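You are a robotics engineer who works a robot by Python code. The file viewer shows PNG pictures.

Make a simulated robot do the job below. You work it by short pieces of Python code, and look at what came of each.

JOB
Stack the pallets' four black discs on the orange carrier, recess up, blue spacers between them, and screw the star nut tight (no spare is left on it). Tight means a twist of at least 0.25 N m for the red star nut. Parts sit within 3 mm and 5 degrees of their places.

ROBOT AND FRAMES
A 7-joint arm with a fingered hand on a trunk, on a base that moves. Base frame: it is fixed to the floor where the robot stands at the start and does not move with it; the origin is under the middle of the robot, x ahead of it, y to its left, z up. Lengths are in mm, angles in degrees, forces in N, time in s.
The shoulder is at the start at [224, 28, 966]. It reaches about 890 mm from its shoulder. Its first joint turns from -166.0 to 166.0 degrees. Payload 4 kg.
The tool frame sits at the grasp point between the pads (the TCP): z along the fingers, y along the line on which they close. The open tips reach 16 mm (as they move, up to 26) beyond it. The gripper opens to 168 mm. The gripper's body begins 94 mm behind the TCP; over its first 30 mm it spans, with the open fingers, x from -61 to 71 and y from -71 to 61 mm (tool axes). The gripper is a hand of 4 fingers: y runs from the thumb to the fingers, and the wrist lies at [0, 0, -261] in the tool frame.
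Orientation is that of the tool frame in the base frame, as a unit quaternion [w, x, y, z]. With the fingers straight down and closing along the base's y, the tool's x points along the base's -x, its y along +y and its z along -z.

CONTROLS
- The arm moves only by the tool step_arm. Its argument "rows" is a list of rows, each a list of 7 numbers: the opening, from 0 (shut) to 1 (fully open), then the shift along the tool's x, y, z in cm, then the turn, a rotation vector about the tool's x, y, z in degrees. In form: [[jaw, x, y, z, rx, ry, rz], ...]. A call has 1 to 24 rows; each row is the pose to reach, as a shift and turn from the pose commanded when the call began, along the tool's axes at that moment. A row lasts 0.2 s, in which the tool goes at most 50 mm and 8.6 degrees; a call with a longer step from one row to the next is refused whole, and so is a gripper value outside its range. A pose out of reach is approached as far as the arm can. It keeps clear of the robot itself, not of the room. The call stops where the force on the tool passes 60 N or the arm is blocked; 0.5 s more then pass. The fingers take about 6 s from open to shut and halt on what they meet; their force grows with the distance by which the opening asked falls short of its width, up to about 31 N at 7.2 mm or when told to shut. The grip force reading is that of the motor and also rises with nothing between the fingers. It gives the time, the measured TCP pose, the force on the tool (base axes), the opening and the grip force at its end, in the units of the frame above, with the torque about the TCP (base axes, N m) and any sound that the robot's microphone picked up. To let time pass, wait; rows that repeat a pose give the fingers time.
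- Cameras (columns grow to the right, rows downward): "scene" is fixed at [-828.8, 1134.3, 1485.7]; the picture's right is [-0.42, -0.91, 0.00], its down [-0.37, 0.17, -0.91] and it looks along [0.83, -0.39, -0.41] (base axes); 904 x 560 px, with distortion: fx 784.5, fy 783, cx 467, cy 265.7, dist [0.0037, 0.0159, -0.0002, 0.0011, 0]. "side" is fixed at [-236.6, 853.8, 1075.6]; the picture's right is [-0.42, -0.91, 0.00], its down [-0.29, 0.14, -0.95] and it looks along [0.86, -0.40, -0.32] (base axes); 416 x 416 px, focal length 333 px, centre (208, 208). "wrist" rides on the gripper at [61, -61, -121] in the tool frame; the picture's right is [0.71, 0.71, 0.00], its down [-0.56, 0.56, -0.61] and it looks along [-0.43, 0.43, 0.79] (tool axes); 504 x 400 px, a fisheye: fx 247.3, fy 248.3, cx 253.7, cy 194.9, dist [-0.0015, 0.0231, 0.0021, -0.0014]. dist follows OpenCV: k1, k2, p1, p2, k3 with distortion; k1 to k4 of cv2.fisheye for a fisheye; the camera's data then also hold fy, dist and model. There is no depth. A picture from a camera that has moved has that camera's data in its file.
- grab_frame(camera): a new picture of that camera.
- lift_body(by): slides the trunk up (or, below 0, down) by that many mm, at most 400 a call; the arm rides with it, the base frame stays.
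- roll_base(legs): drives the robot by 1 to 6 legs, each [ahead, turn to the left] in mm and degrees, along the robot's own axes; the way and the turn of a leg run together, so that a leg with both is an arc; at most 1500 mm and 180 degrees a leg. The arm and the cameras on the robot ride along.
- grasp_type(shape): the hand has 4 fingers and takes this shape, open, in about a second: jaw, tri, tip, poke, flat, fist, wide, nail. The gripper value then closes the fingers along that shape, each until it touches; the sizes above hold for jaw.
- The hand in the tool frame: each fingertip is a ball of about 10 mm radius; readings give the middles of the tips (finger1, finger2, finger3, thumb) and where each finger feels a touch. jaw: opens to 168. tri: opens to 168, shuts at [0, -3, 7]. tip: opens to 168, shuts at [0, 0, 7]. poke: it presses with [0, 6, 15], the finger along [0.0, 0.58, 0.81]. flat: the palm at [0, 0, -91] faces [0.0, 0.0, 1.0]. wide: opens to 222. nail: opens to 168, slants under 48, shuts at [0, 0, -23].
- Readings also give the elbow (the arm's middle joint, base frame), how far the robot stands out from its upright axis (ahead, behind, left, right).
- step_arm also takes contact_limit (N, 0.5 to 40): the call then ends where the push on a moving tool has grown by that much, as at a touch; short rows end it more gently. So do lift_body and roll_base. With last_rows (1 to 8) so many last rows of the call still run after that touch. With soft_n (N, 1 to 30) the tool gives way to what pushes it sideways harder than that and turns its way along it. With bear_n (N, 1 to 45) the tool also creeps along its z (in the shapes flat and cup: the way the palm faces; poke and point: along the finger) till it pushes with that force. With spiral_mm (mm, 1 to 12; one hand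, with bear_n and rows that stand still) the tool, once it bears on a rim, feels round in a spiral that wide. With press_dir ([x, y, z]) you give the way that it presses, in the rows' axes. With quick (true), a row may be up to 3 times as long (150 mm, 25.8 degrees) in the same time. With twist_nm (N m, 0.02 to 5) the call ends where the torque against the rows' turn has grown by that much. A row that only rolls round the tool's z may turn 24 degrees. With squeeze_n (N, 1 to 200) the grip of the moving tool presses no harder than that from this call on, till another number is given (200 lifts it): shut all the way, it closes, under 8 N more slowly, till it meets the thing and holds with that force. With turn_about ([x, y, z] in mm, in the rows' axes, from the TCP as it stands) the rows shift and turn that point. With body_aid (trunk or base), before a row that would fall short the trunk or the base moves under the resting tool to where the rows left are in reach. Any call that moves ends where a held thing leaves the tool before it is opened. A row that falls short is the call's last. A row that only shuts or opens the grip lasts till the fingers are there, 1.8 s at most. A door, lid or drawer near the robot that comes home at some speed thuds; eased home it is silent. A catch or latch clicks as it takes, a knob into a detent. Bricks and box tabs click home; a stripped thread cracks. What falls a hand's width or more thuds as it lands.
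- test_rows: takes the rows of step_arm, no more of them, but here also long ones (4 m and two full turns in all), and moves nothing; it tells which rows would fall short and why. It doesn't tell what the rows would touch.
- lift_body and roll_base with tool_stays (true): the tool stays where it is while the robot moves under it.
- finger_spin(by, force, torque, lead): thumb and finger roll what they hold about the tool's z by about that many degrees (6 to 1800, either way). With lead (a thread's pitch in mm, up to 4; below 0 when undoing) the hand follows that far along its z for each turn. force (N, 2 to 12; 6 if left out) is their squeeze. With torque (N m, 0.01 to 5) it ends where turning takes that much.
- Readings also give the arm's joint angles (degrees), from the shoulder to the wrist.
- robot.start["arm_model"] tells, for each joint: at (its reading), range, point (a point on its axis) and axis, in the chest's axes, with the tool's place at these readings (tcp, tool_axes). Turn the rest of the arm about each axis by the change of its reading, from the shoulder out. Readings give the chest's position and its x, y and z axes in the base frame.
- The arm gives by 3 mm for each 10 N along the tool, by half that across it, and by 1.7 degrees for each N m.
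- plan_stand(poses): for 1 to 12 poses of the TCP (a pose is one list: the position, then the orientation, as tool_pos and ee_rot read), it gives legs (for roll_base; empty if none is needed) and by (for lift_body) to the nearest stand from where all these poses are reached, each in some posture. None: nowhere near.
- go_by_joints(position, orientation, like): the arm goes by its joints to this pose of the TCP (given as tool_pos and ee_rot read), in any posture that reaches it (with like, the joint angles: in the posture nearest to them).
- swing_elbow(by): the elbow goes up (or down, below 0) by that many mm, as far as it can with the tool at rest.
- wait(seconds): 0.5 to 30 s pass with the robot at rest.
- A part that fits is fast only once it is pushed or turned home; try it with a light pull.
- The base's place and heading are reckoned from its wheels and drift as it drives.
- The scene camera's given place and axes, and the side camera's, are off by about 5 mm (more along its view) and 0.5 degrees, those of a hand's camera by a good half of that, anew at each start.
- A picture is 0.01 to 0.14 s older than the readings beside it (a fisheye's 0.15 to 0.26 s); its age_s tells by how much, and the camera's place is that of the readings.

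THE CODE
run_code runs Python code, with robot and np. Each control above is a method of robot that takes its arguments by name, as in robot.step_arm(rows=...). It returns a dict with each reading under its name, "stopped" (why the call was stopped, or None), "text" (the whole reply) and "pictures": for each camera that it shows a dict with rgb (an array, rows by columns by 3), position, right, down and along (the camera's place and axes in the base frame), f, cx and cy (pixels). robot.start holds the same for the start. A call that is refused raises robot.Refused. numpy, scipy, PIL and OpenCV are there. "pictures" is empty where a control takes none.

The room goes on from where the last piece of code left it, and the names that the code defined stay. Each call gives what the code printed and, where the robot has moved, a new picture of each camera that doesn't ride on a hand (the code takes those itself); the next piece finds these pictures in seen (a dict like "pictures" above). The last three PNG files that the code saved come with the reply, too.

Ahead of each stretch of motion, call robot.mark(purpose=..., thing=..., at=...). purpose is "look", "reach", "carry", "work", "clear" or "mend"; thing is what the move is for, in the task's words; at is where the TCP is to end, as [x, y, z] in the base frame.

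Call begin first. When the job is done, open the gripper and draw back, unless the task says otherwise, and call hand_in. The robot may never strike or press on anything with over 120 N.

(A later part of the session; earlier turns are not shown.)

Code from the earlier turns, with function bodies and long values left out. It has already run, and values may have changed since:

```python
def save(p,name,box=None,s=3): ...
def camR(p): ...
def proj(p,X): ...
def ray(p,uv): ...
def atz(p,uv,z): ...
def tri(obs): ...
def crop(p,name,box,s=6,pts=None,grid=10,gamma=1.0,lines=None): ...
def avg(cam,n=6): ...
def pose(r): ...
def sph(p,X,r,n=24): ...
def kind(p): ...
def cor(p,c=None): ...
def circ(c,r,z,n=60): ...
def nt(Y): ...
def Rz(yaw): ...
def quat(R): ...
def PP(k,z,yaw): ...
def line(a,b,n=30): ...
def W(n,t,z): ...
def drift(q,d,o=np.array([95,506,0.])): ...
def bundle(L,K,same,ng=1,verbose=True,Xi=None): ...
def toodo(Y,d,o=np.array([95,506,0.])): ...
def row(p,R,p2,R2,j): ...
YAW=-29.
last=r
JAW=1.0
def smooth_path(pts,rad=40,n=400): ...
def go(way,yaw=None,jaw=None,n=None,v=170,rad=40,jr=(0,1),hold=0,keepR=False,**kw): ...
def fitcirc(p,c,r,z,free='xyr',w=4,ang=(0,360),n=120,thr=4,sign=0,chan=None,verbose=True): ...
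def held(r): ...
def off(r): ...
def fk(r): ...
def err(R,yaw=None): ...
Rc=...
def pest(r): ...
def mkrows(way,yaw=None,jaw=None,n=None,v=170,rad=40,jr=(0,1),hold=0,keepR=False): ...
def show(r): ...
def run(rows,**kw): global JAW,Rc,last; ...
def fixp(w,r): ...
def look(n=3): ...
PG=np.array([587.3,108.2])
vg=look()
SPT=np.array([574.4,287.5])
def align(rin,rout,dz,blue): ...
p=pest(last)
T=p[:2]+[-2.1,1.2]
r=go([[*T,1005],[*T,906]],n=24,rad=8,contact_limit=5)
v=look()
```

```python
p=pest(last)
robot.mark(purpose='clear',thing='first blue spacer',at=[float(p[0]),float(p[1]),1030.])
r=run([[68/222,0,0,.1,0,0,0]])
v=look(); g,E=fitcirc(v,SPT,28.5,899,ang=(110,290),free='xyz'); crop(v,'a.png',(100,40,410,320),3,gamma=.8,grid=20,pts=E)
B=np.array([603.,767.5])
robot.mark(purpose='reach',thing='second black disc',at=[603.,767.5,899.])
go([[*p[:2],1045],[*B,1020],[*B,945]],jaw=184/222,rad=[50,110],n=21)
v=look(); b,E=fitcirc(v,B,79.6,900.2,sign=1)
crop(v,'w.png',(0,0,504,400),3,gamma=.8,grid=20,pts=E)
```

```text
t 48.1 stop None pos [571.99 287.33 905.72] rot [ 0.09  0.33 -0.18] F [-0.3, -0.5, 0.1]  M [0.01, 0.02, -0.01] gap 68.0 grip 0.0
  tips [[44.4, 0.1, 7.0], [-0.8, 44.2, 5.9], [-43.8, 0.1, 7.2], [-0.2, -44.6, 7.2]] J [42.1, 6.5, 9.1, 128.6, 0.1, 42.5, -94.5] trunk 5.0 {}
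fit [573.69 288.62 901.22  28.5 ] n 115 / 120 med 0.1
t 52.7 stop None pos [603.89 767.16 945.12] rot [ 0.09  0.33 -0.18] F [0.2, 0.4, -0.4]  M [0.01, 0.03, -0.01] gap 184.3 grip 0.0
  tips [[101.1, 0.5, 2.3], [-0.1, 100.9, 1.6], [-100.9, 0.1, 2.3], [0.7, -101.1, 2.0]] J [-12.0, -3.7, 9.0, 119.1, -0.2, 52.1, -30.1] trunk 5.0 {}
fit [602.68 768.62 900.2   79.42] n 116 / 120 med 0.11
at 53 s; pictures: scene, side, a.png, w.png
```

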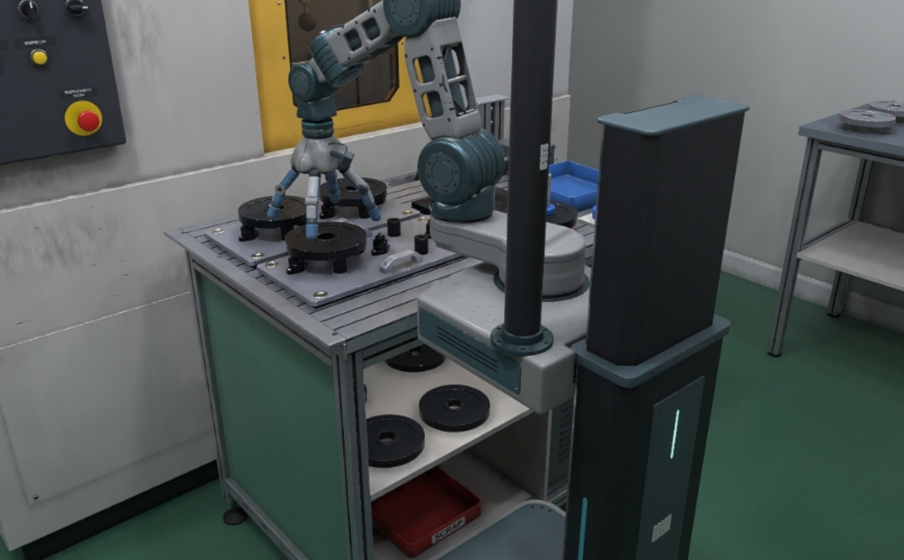

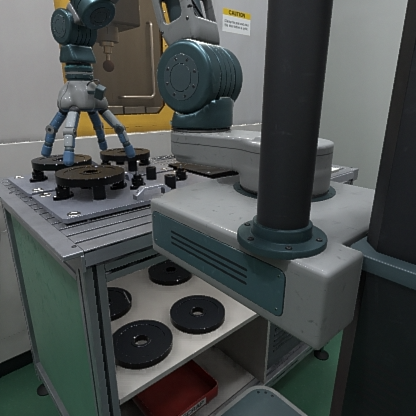

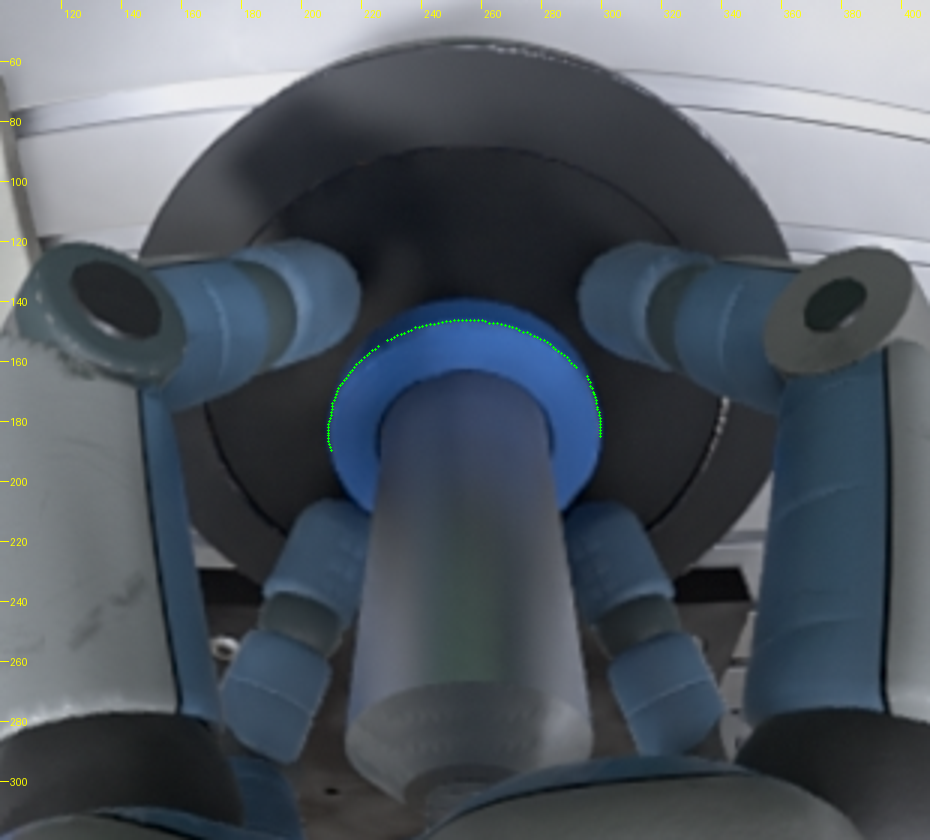

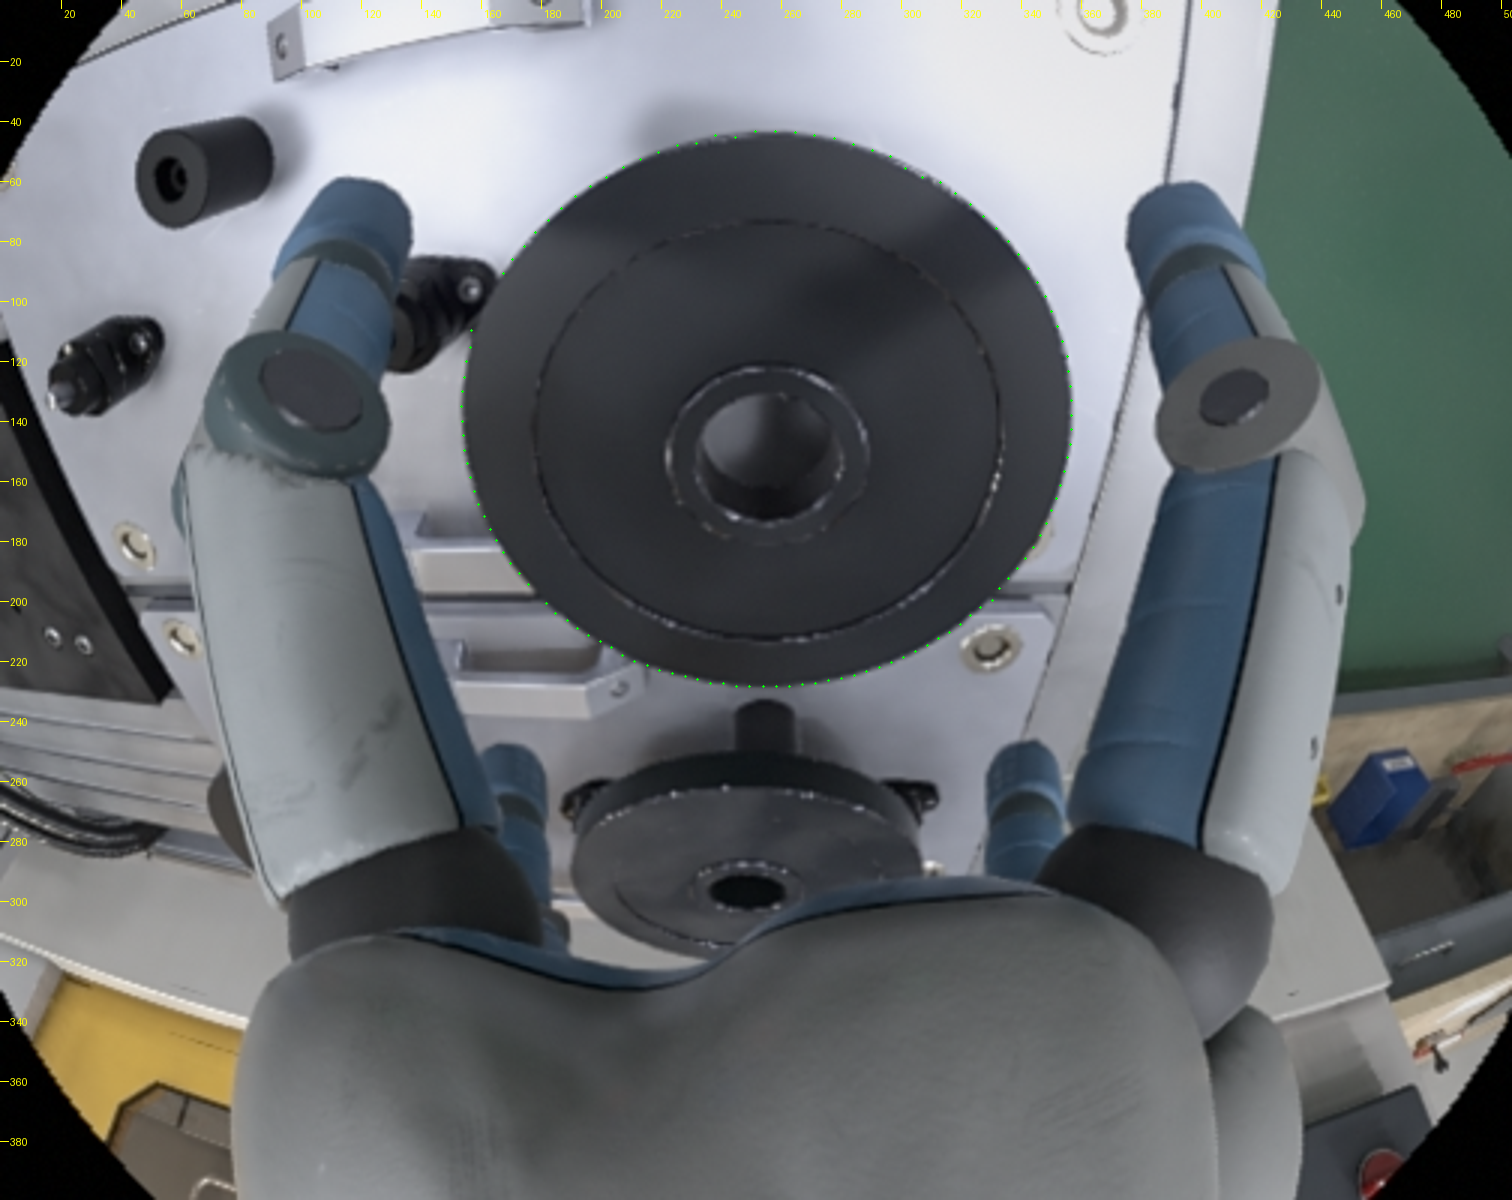

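```python
Dv=atz(cor(v),(249,296),900.2); print('D',Dv)
def pick_disc(c,name,z=900.5):
    robot.mark(purpose='reach',thing=name,at=[float(c[0]),float(c[1]),z])
    go([[*c,922],[*c,z]],v=70,jaw=177/222)
    return run([[0,0,0,0,0,0,0]],squeeze_n=200)
r=pick_disc([602.5,767.3],'second black disc'); zg=pest(r)[2]
if held(r) and r['grasp_force']>25:
    p=pest(r); T=SPT+[0,-.4]-(Rz(YAW)@off(r))[:2]; u=(p[:2]-T)/np.linalg.norm(p[:2]-T)
    robot.mark(purpose='carry',thing='second black disc',at=[float(T[0]),float(T[1]),917.])
    r=go([[*p[:2],985],[*(T+u*160),1048],[*T,1048],[*T,1023]],n=24,rad=[50,60,22])
    v,dl=align(18,79.4,zg-900.2,False)
```

```text
D [806.17 818.61 900.2 ]
t 54.1 stop None pos [601.92 766.4  900.56] rot [ 0.09  0.33 -0.18] F [0.4, -0.2, 0.4]  M [-0.03, 0.02, -0.02] gap 173.8 grip 0.1
  tips [[97.5, 0.1, 4.1], [0.3, 97.4, 4.3], [-98.9, -0.5, 4.1], [0.4, -98.5, 4.8]] J [-11.9, -3.9, 14.5, 122.5, -0.2, 43.2, -30.0] trunk 5.0 {}
t 55.5 stop None pos [603.11 767.26 900.8 ] rot [ 0.19 -0.17 -0.07] F [-1.1, -0.9, 2.1] [-0.18, -0.09, 0.36] M [0.1, -0.19, -0.04] gap 154.9 grip 31.3
  tips [[86.1, 1.4, 6.9], [0.0, 88.5, 7.4], [-87.1, 0.1, 8.0], [0.7, -85.1, 6.7]] J [-11.9, -3.9, 14.1, 122.8, -0.2, 42.9, -30.0] trunk 5.0 {'touch': [[78.7, 0.1, 1.3], [0.5, 81.3, 2.2], [-79.8, 0.4, 2.4], [0.7, -77.7, 2.3]]}
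t 60.9 stop None pos [ 572.42  285.25 1022.15] rot [0.   0.   0.18] F [0.0, 0.0, -9.4]  M [0.01, 0.02, 0.02] gap 155.0 grip 31.2
  tips [[86.1, 1.4, 6.9], [0.0, 88.5, 7.4], [-87.1, 0.1, 8.0], [0.7, -85.1, 6.7]] J [43.1, 5.3, -3.6, 117.2, -0.1, 66.5, -94.4] trunk 5.0 {'touch': [[79.4, 0.7, 1.4], [-0.2, 81.1, 3.5], [-80.4, 0.1, 2.1], [0.3, -79.6, 1.3]]}
fit [ 572.72  287.69 1021.58   79.4 ] n 72 / 120 med 0.4
fit [ 572.53  287.49 1021.58   60.  ] n 117 / 120 med 0.21
fit [574.42 288.82 998.5    5.7 ] n 30 / 30 med 0.15
tcp [ 572.42  285.25 1022.15] stud-part [1.71 1.12] [1.89 1.32]
at 61 s; pictures: scene, side, w.png
```

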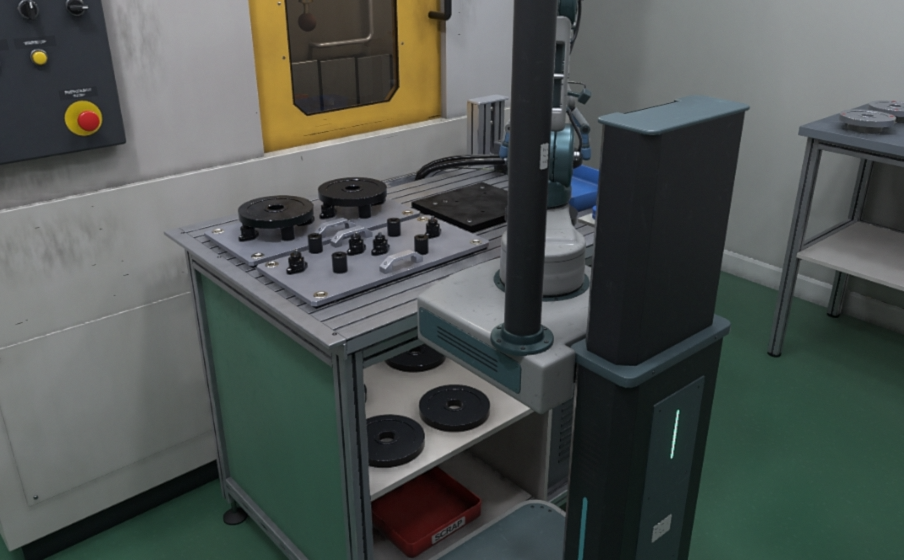

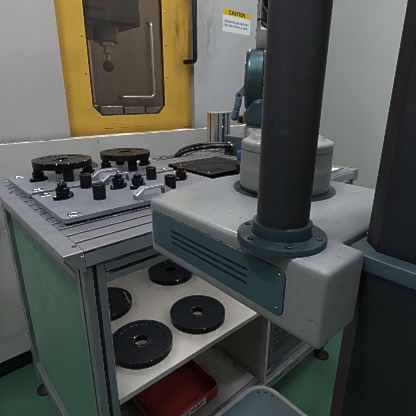

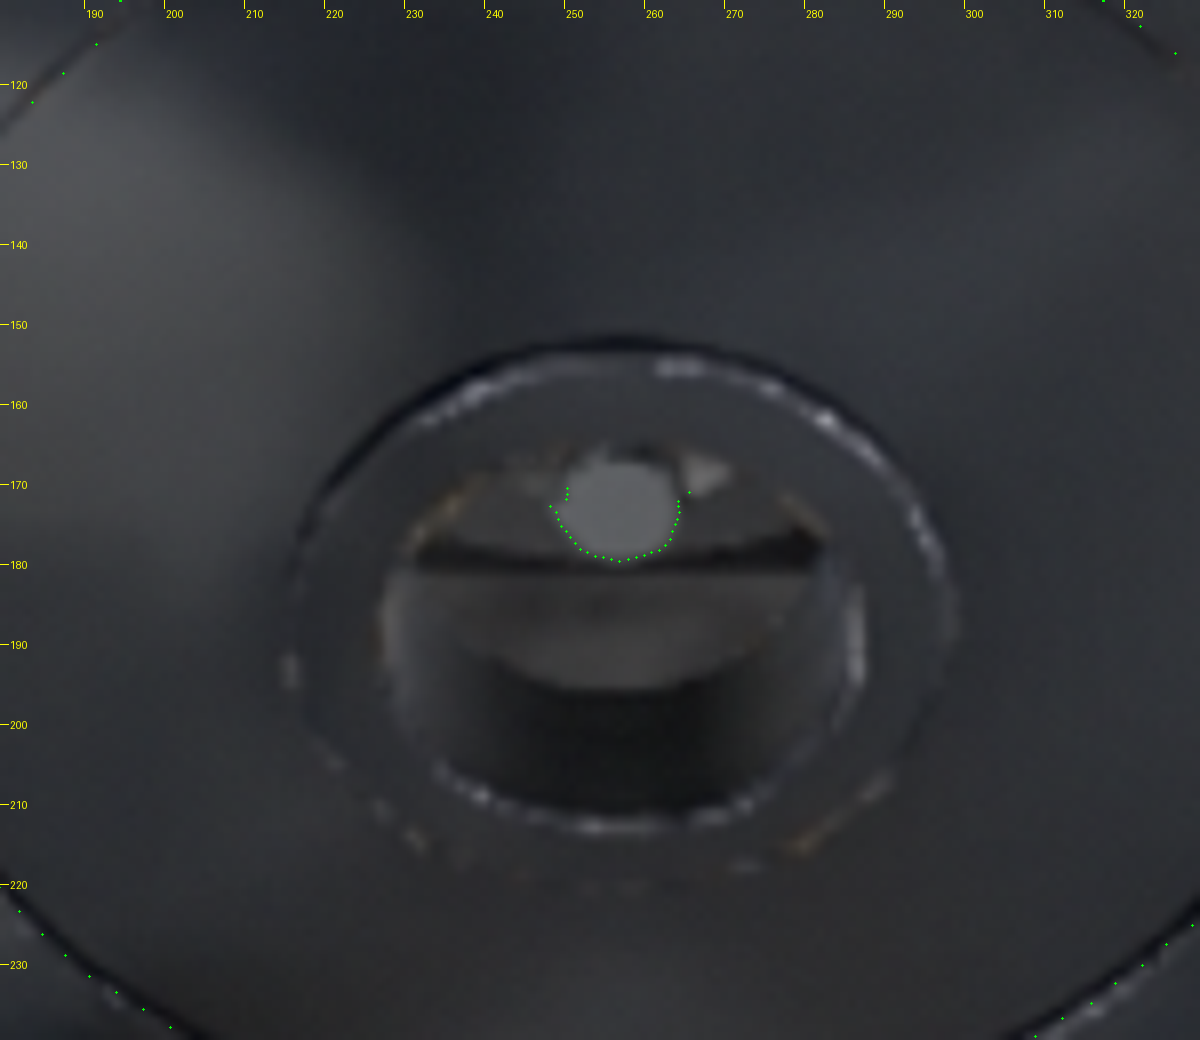

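```python
def lower(dl,zexp,lim,over=5,slow=7):
    p=pest(last); n1=int(np.clip((p[2]-zexp-slow)/5,3,14)); n2=int(min(24-n1,np.ceil((slow+over)/1.3)))
    zs=np.r_[np.linspace(p[2],zexp+slow,n1+1)[1:],np.linspace(zexp+slow,zexp-over,n2+1)[1:]]
    rows=[]
    for z in zs:
        f=min(1,(p[2]-z)/14); rows.append([JAW]+[float(x) for x in Rc.T@np.array([dl[0]*f,dl[1]*f,z-p[2]])/10]+[0,0,0])
    return run(rows,contact_limit=lim)
r=lower([1.4,.9],918,6)
v=look(); crop(v,'w.png',(0,0,504,400),2.5,gamma=.8,grid=20)
```

```text
t 67.0 stop stopped in row 23: the force on the tool changed by as much as was asked; the commanded pose now lies on the row's line, as far along as the tool got pos [573.5  285.81 919.55] rot [ 0.11 -0.03 -0.07] F [-0.3, -0.1, -7.9]  M [0.0, -0.01, 0.02] gap 154.8 grip 31.7
  tips [[86.1, 1.4, 6.9], [0.0, 88.5, 7.4], [-87.1, 0.1, 8.0], [0.7, -85.1, 6.7]] J [43.1, 5.2, 7.2, 127.6, -0.1, 45.2, -94.2] trunk 5.0 {'touch': [[79.4, -0.4, 2.3], [0.2, 80.7, 2.3], [-79.3, 0.0, 2.6], [0.4, -79.2, 1.8]], 'stopped in row 23': "the force on the tool changed by as much as was asked; the commanded pose now lies on the row's line, as far along as the tool got"}
at 67 s; pictures: scene, side, w.png
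```

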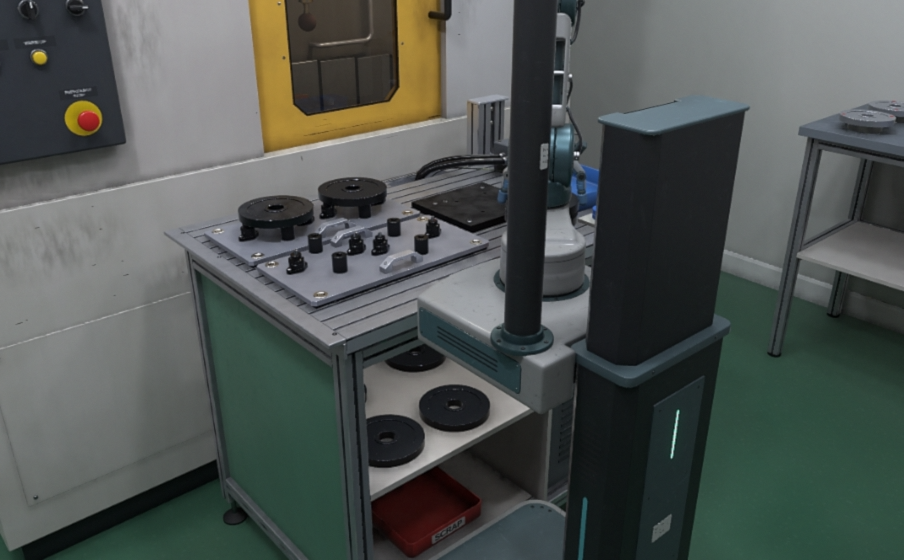

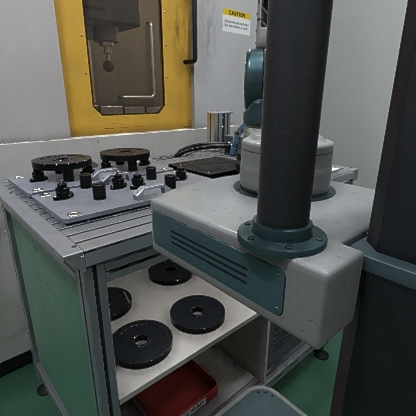

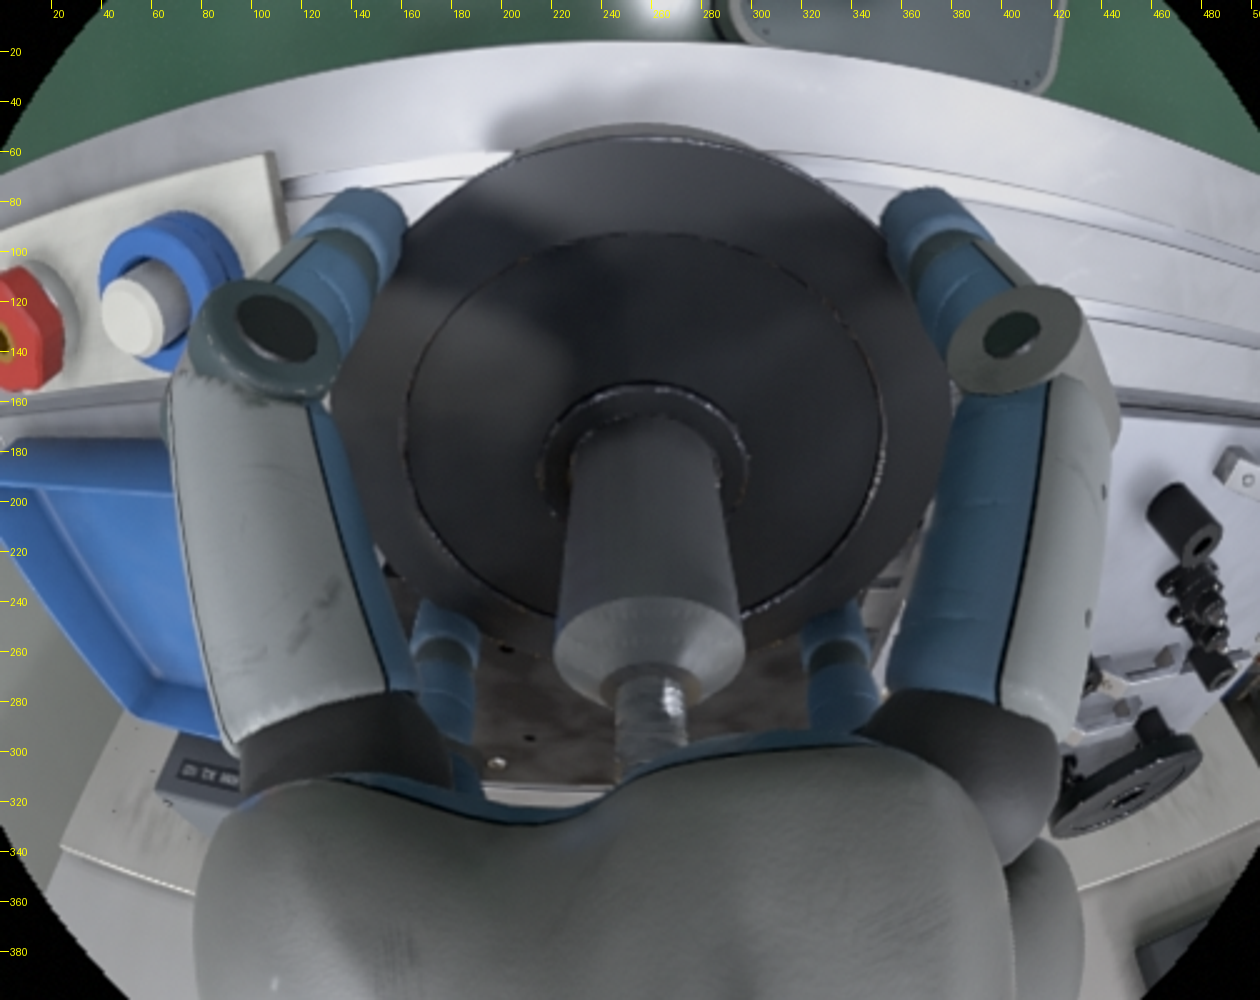

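```python
PG=np.array([586.5,107.5])
def release_disc(name):
    p=pest(last); robot.mark(purpose='clear',thing=name,at=[float(p[0]),float(p[1]),1010.])
    r=run([[171/222,0,0,0,0,0,0]])
    v=look(); d,E=fitcirc(v,SPT+[0,1],60,p[2]-1,thr=2,free='xyz'); return r
r=release_disc('second black disc')
if 'touch' not in r:
    p=pest(last)
    robot.mark(purpose='reach',thing='second blue spacer',at=[586.5,107.5,864.])
    go([[*p[:2],1025],[*PG,1025],[*PG,900]],jaw=75/222,rad=70,jr=(.12,1),n=16)
    v=look(); g,E=fitcirc(v,PG,28.5,861.5,sign=1,chan=[1,0,0],ang=((-80,-20),(55,115)),free='xy',n=40)
    g2,E2=fitcirc(v,g,28.5,861.5,free='xyz',w=2)
    crop(v,'w.png',(130,70,380,270),5,gamma=.8,grid=20,pts=E2)
```

```text
t 68.2 stop None pos [573.6  285.73 919.13] rot [0.03 0.11 0.15] F [0.3, -0.7, 0.1] [-0.68, 0.05, -1.78] M [0.01, 0.04, 0.02] gap 168.9 grip 0.1
  tips [[94.8, 0.2, 5.7], [0.6, 95.4, 5.9], [-95.2, 0.0, 5.4], [0.2, -95.2, 5.8]] J [43.1, 5.2, 7.4, 127.5, -0.1, 45.2, -94.2] trunk 5.0 {}
fit [573.66 288.41 918.17  60.  ] n 108 / 120 med 0.2
t 71.9 stop None pos [586.98 107.68 898.37] rot [0.03 0.11 0.15] F [0.2, 0.2, 0.1]  M [0.02, 0.02, 0.01] gap 75.6 grip 0.0
  tips [[48.1, 0.4, 5.8], [-0.3, 46.5, 6.1], [-46.1, -0.5, 7.0], [-0.1, -47.6, 6.0]] J [56.0, 6.6, 32.3, 95.0, 0.0, 52.9, -108.6] trunk 5.0 {}
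fit [587.06 108.97 861.5   28.5 ] n 80 / 80 med 0.11
fit [586.05 108.68 862.79  28.5 ] n 102 / 120 med 0.13
at 72 s; pictures: scene, side, w.png
```

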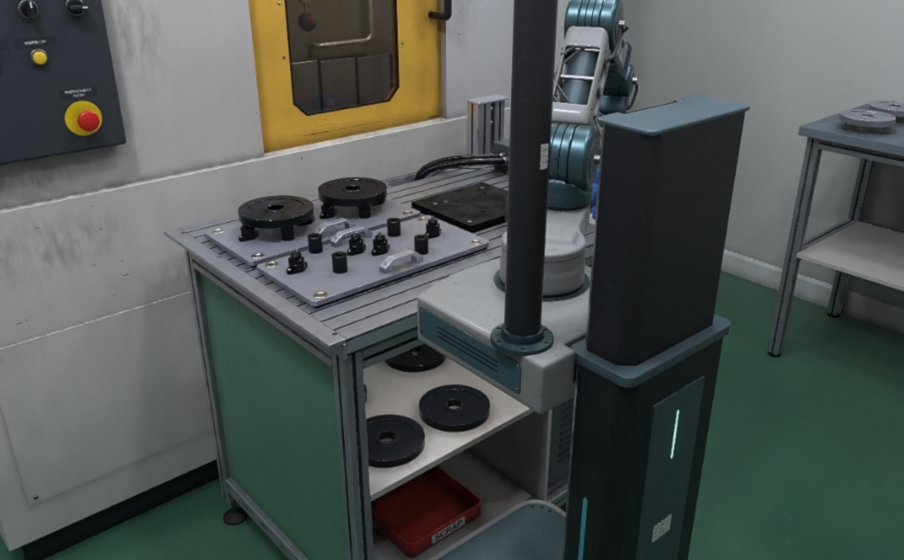

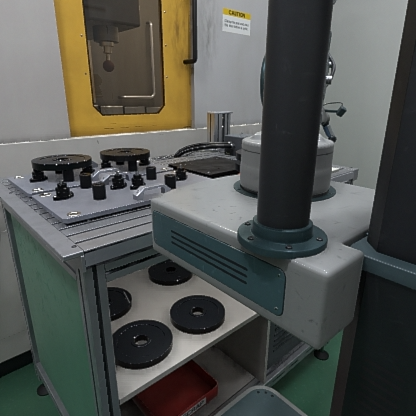

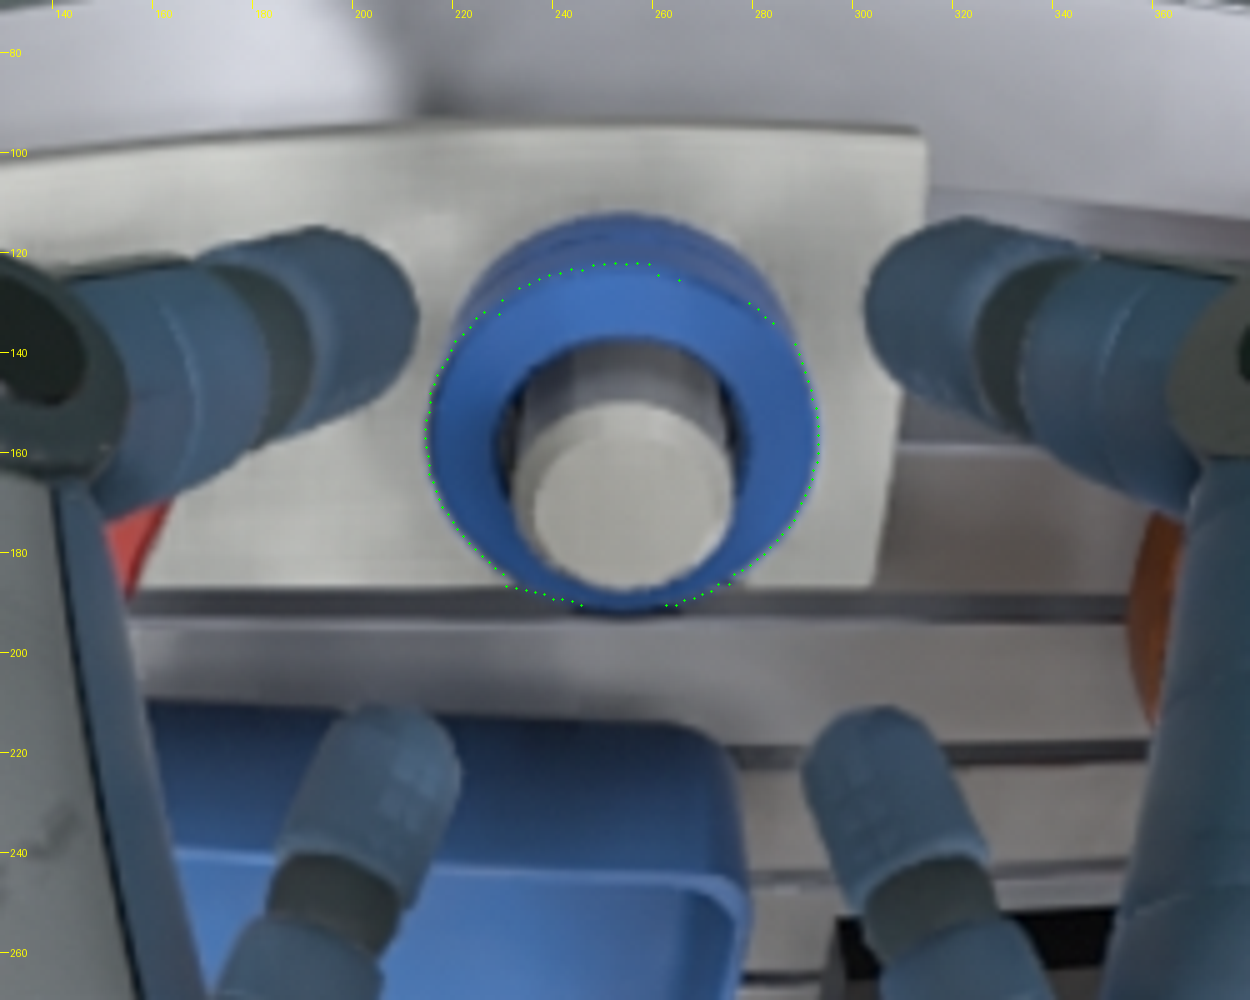

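```python
robot.mark(purpose='reach',thing='second blue spacer',at=[586.5,107.4,864.])
go([[586.5,107.4,882],[586.5,107.4,864]],v=60,jaw=71/222)
r=run([[0,0,0,0,0,0,0]],squeeze_n=12); zg=pest(r)[2]
if held(r):
    robot.mark(purpose='carry',thing='second blue spacer',at=[574.,287.,933.])
    p=pest(last); T=SPT+[0,-.5]-(Rz(YAW)@off(last))[:2]
    go([[*p[:2],1045],[*T,1045],[*T,1018]],v=150,rad=[100,24])
    v,dl=align(18.3,28.5,zg-862.8,True)
    crop(v,'a.png',(0,0,504,400),2,gamma=.8,grid=20)
```

```text
t 73.1 stop None pos [587.06 107.97 864.32] rot [0.03 0.11 0.15] F [0.4, -0.6, 0.5]  M [-0.01, -0.01, 0.01] gap 72.3 grip 0.0
  tips [[45.3, -0.6, 7.5], [-0.1, 45.0, 7.0], [-45.9, 0.2, 7.4], [-1.0, -45.1, 6.8]] J [55.9, 6.7, 36.2, 96.2, 0.0, 47.8, -108.6] trunk 5.0 {}
t 74.7 stop None pos [587.21 107.65 864.27] rot [0.03 0.11 0.15] F [0.1, 0.2, -0.6] [0.09, -0.12, -0.03] M [-0.01, 0.01, -0.03] gap 53.1 grip 12.3
  tips [[34.2, 0.0, 6.3], [-0.3, 34.7, 6.0], [-35.0, -0.5, 5.7], [-0.3, -33.7, 6.6]] J [55.9, 6.7, 36.2, 96.2, 0.0, 47.7, -108.6] trunk 5.0 {'touch': [[26.5, 0.3, 6.5], [0.1, 28.3, 6.2], [-29.4, 0.2, 5.4], [-0.3, -28.0, 5.8]]}
t 77.8 stop None pos [ 571.3   285.99 1018.16] rot [-0.08  0.14  0.15] F [-0.2, 0.4, -0.3]  M [-0.01, 0.02, 0.0] gap 53.3 grip 12.3
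  tips [[34.2, 0.0, 6.3], [-0.3, 34.7, 6.0], [-35.0, -0.5, 5.7], [-0.3, -33.7, 6.6]] J [43.4, 4.8, -3.5, 117.9, -0.1, 65.7, -94.1] trunk 5.0 {'touch': [[27.4, -0.5, 6.2], [-0.2, 27.7, 5.8], [-28.7, 0.6, 6.8], [0.0, -27.5, 6.8]]}
fit [ 572.28  288.52 1016.68   18.3 ] n 40 / 40 med 0.19
fit [ 571.98  288.   1016.68   28.5 ] n 60 / 60 med 0.28
fit [574.31 288.45 998.5    5.7 ] n 29 / 30 med 0.2
tcp [ 571.3   285.99 1018.16] stud-part [ 2.02 -0.07] [2.32 0.45]
at 78 s; pictures: scene, side, w.png, a.png
```

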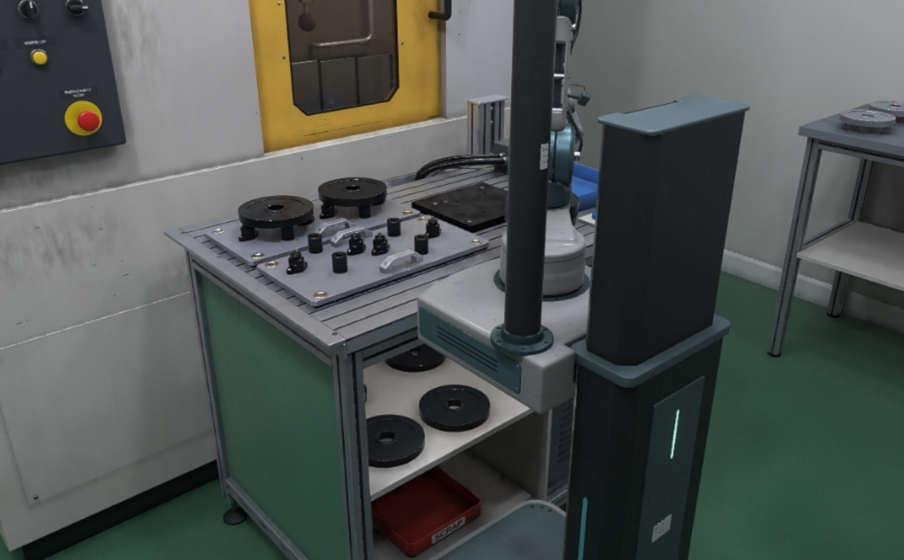

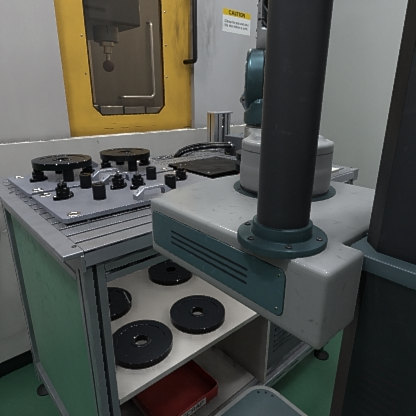

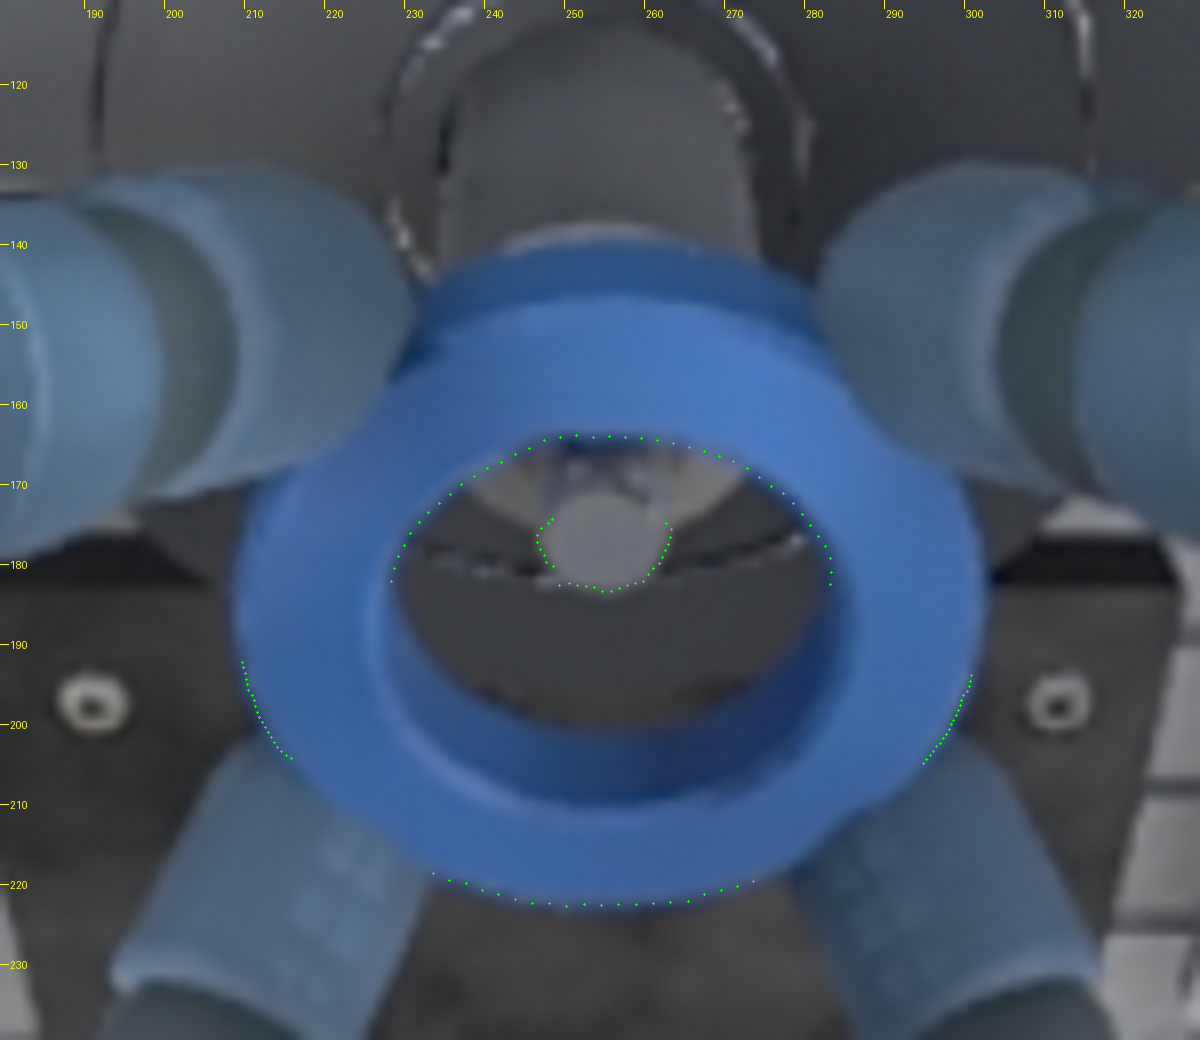

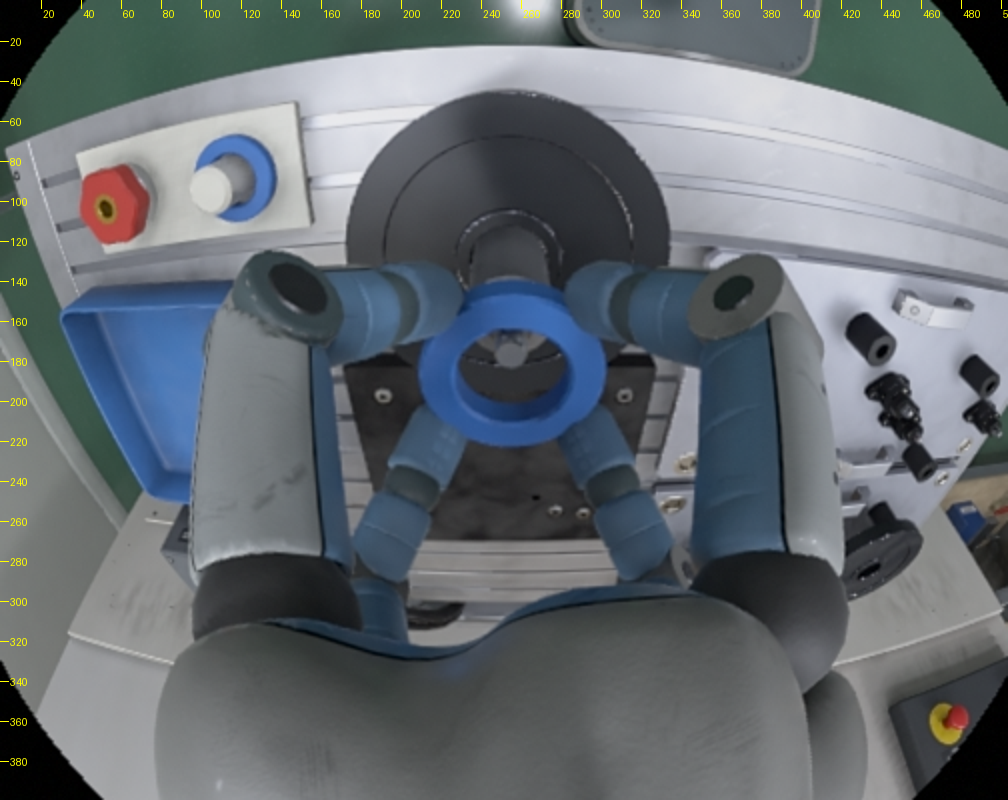

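```python
r=lower([2.3,.4],933,4)
z=pest(r)[2]
C=np.array([867.,625.])
if 929<z<938:
    p=pest(last)
    robot.mark(purpose='clear',thing='second blue spacer',at=[float(p[0]),float(p[1]),1030.])
    r=run([[68/222,0,0,-.1,0,0,0]])
    v=look(); g,E=fitcirc(v,SPT+[0,1],28.5,931,ang=(110,290),free='xyz'); crop(v,'a.png',(100,40,410,320),3,gamma=.8,grid=20,pts=E)
    u=(p[:2]-C)/np.linalg.norm(p[:2]-C)
    rows=mkrows([[*p[:2],1048],[*(C+u*90),1010],[*C,942]],jaw=184/222,rad=[50,90],n=21,jr=(0,.9))
    print(robot.test_rows(rows=rows)['text'])
```

```text
t 83.2 stop stopped in row 23: the force on the tool changed by as much as was asked; the commanded pose now lies on the row's line, as far along as the tool got pos [574.6  286.96 933.05] rot [0.03 0.11 0.15] F [-0.5, 0.2, 1.0]  M [-0.02, 0.02, 0.0] gap 53.3 grip 12.4
  tips [[34.2, 0.0, 6.3], [-0.3, 34.7, 6.0], [-35.0, -0.5, 5.7], [0.0, -35.0, 5.4]] J [43.2, 4.6, 5.4, 126.6, -0.1, 48.1, -93.8] trunk 5.0 {'touch': [[27.9, 0.9, 6.8], [0.4, 28.2, 5.4], [-29.2, 0.1, 7.5], [-0.1, -28.0, 5.9]], 'stopped in row 23': "the force on the tool changed by as much as was asked; the commanded pose now lies on the row's line, as far along as the tool got"}
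t 84.2 stop None pos [575.56 287.73 934.01] rot [0.03 0.11 0.15] F [0.3, 0.0, -1.3]  M [-0.01, -0.03, -0.04] gap 68.2 grip 0.0
  tips [[42.9, -0.2, 6.8], [0.5, 43.1, 6.7], [-42.9, 0.1, 7.7], [-0.2, -42.2, 7.1]] J [43.1, 4.6, 5.3, 126.5, -0.1, 48.3, -93.8] trunk 5.0 {}
fit [574.18 288.74 932.2   28.5 ] n 117 / 120 med 0.1
every row is in reach
fingertips at the last pose, as now bent (base frame): [[829.0, 646.0, 935.0], [887.0, 663.0, 935.0], [904.0, 604.0, 935.0], [845.0, 587.0, 936.0]]
at 84 s; pictures: scene, side, a.png
```

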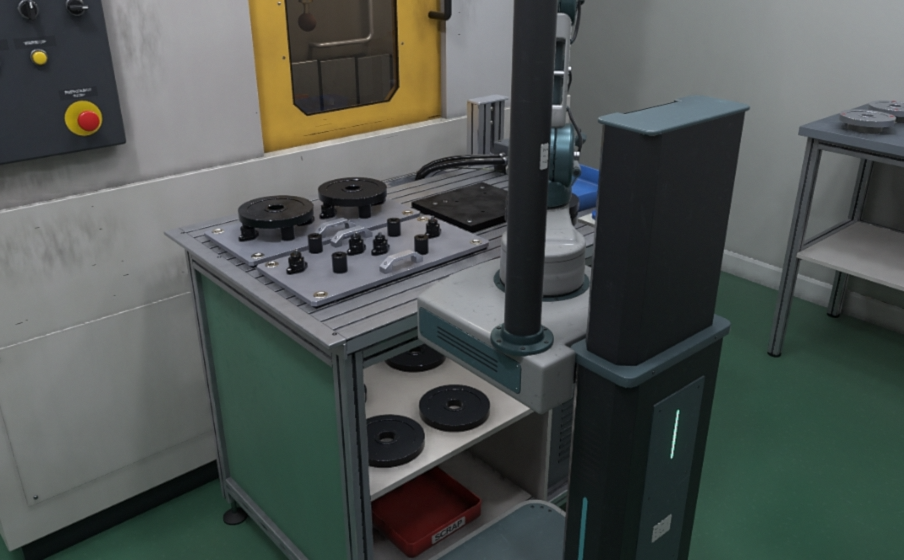

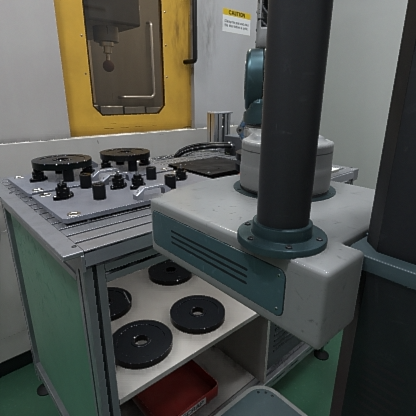

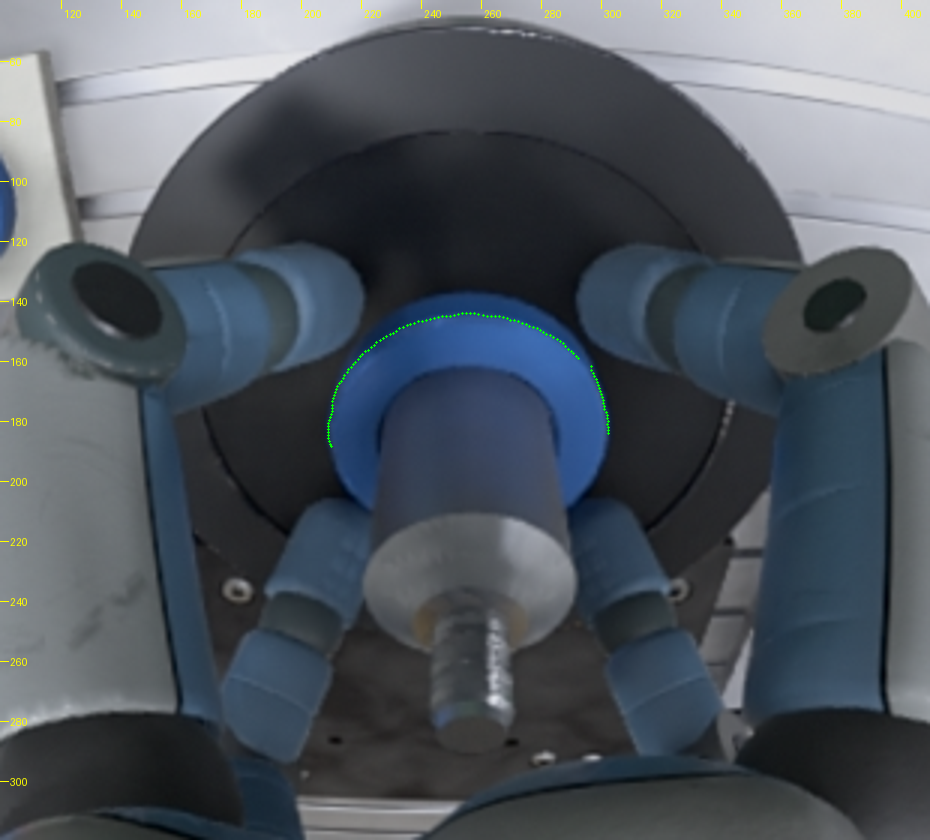

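```python
robot.mark(purpose='reach',thing='third black disc',at=[867.,625.,900.5])
r=run(rows)
v=look(); c,E=fitcirc(v,C,79.5,900.2,sign=1,w=6)
crop(v,'w.png',(0,0,504,400),2.5,gamma=.8,grid=20,pts=E)
```

```text
t 88.7 stop None pos [866.27 623.55 941.6 ] rot [0.06 0.22 0.04] F [0.0, 0.3, -0.7]  M [-0.02, -0.04, 0.0] gap 183.8 grip 0.1
  tips [[101.6, 0.1, 2.4], [-0.1, 102.1, 2.2], [-101.9, 0.5, 2.0], [0.0, -102.2, 2.4]] J [9.0, -2.6, 57.7, 41.0, -0.6, 81.5, -51.8] trunk 5.0 {}
fit [868.62 626.84 900.2   79.32] n 117 / 120 med 0.1
at 89 s; pictures: scene, side, w.png
```

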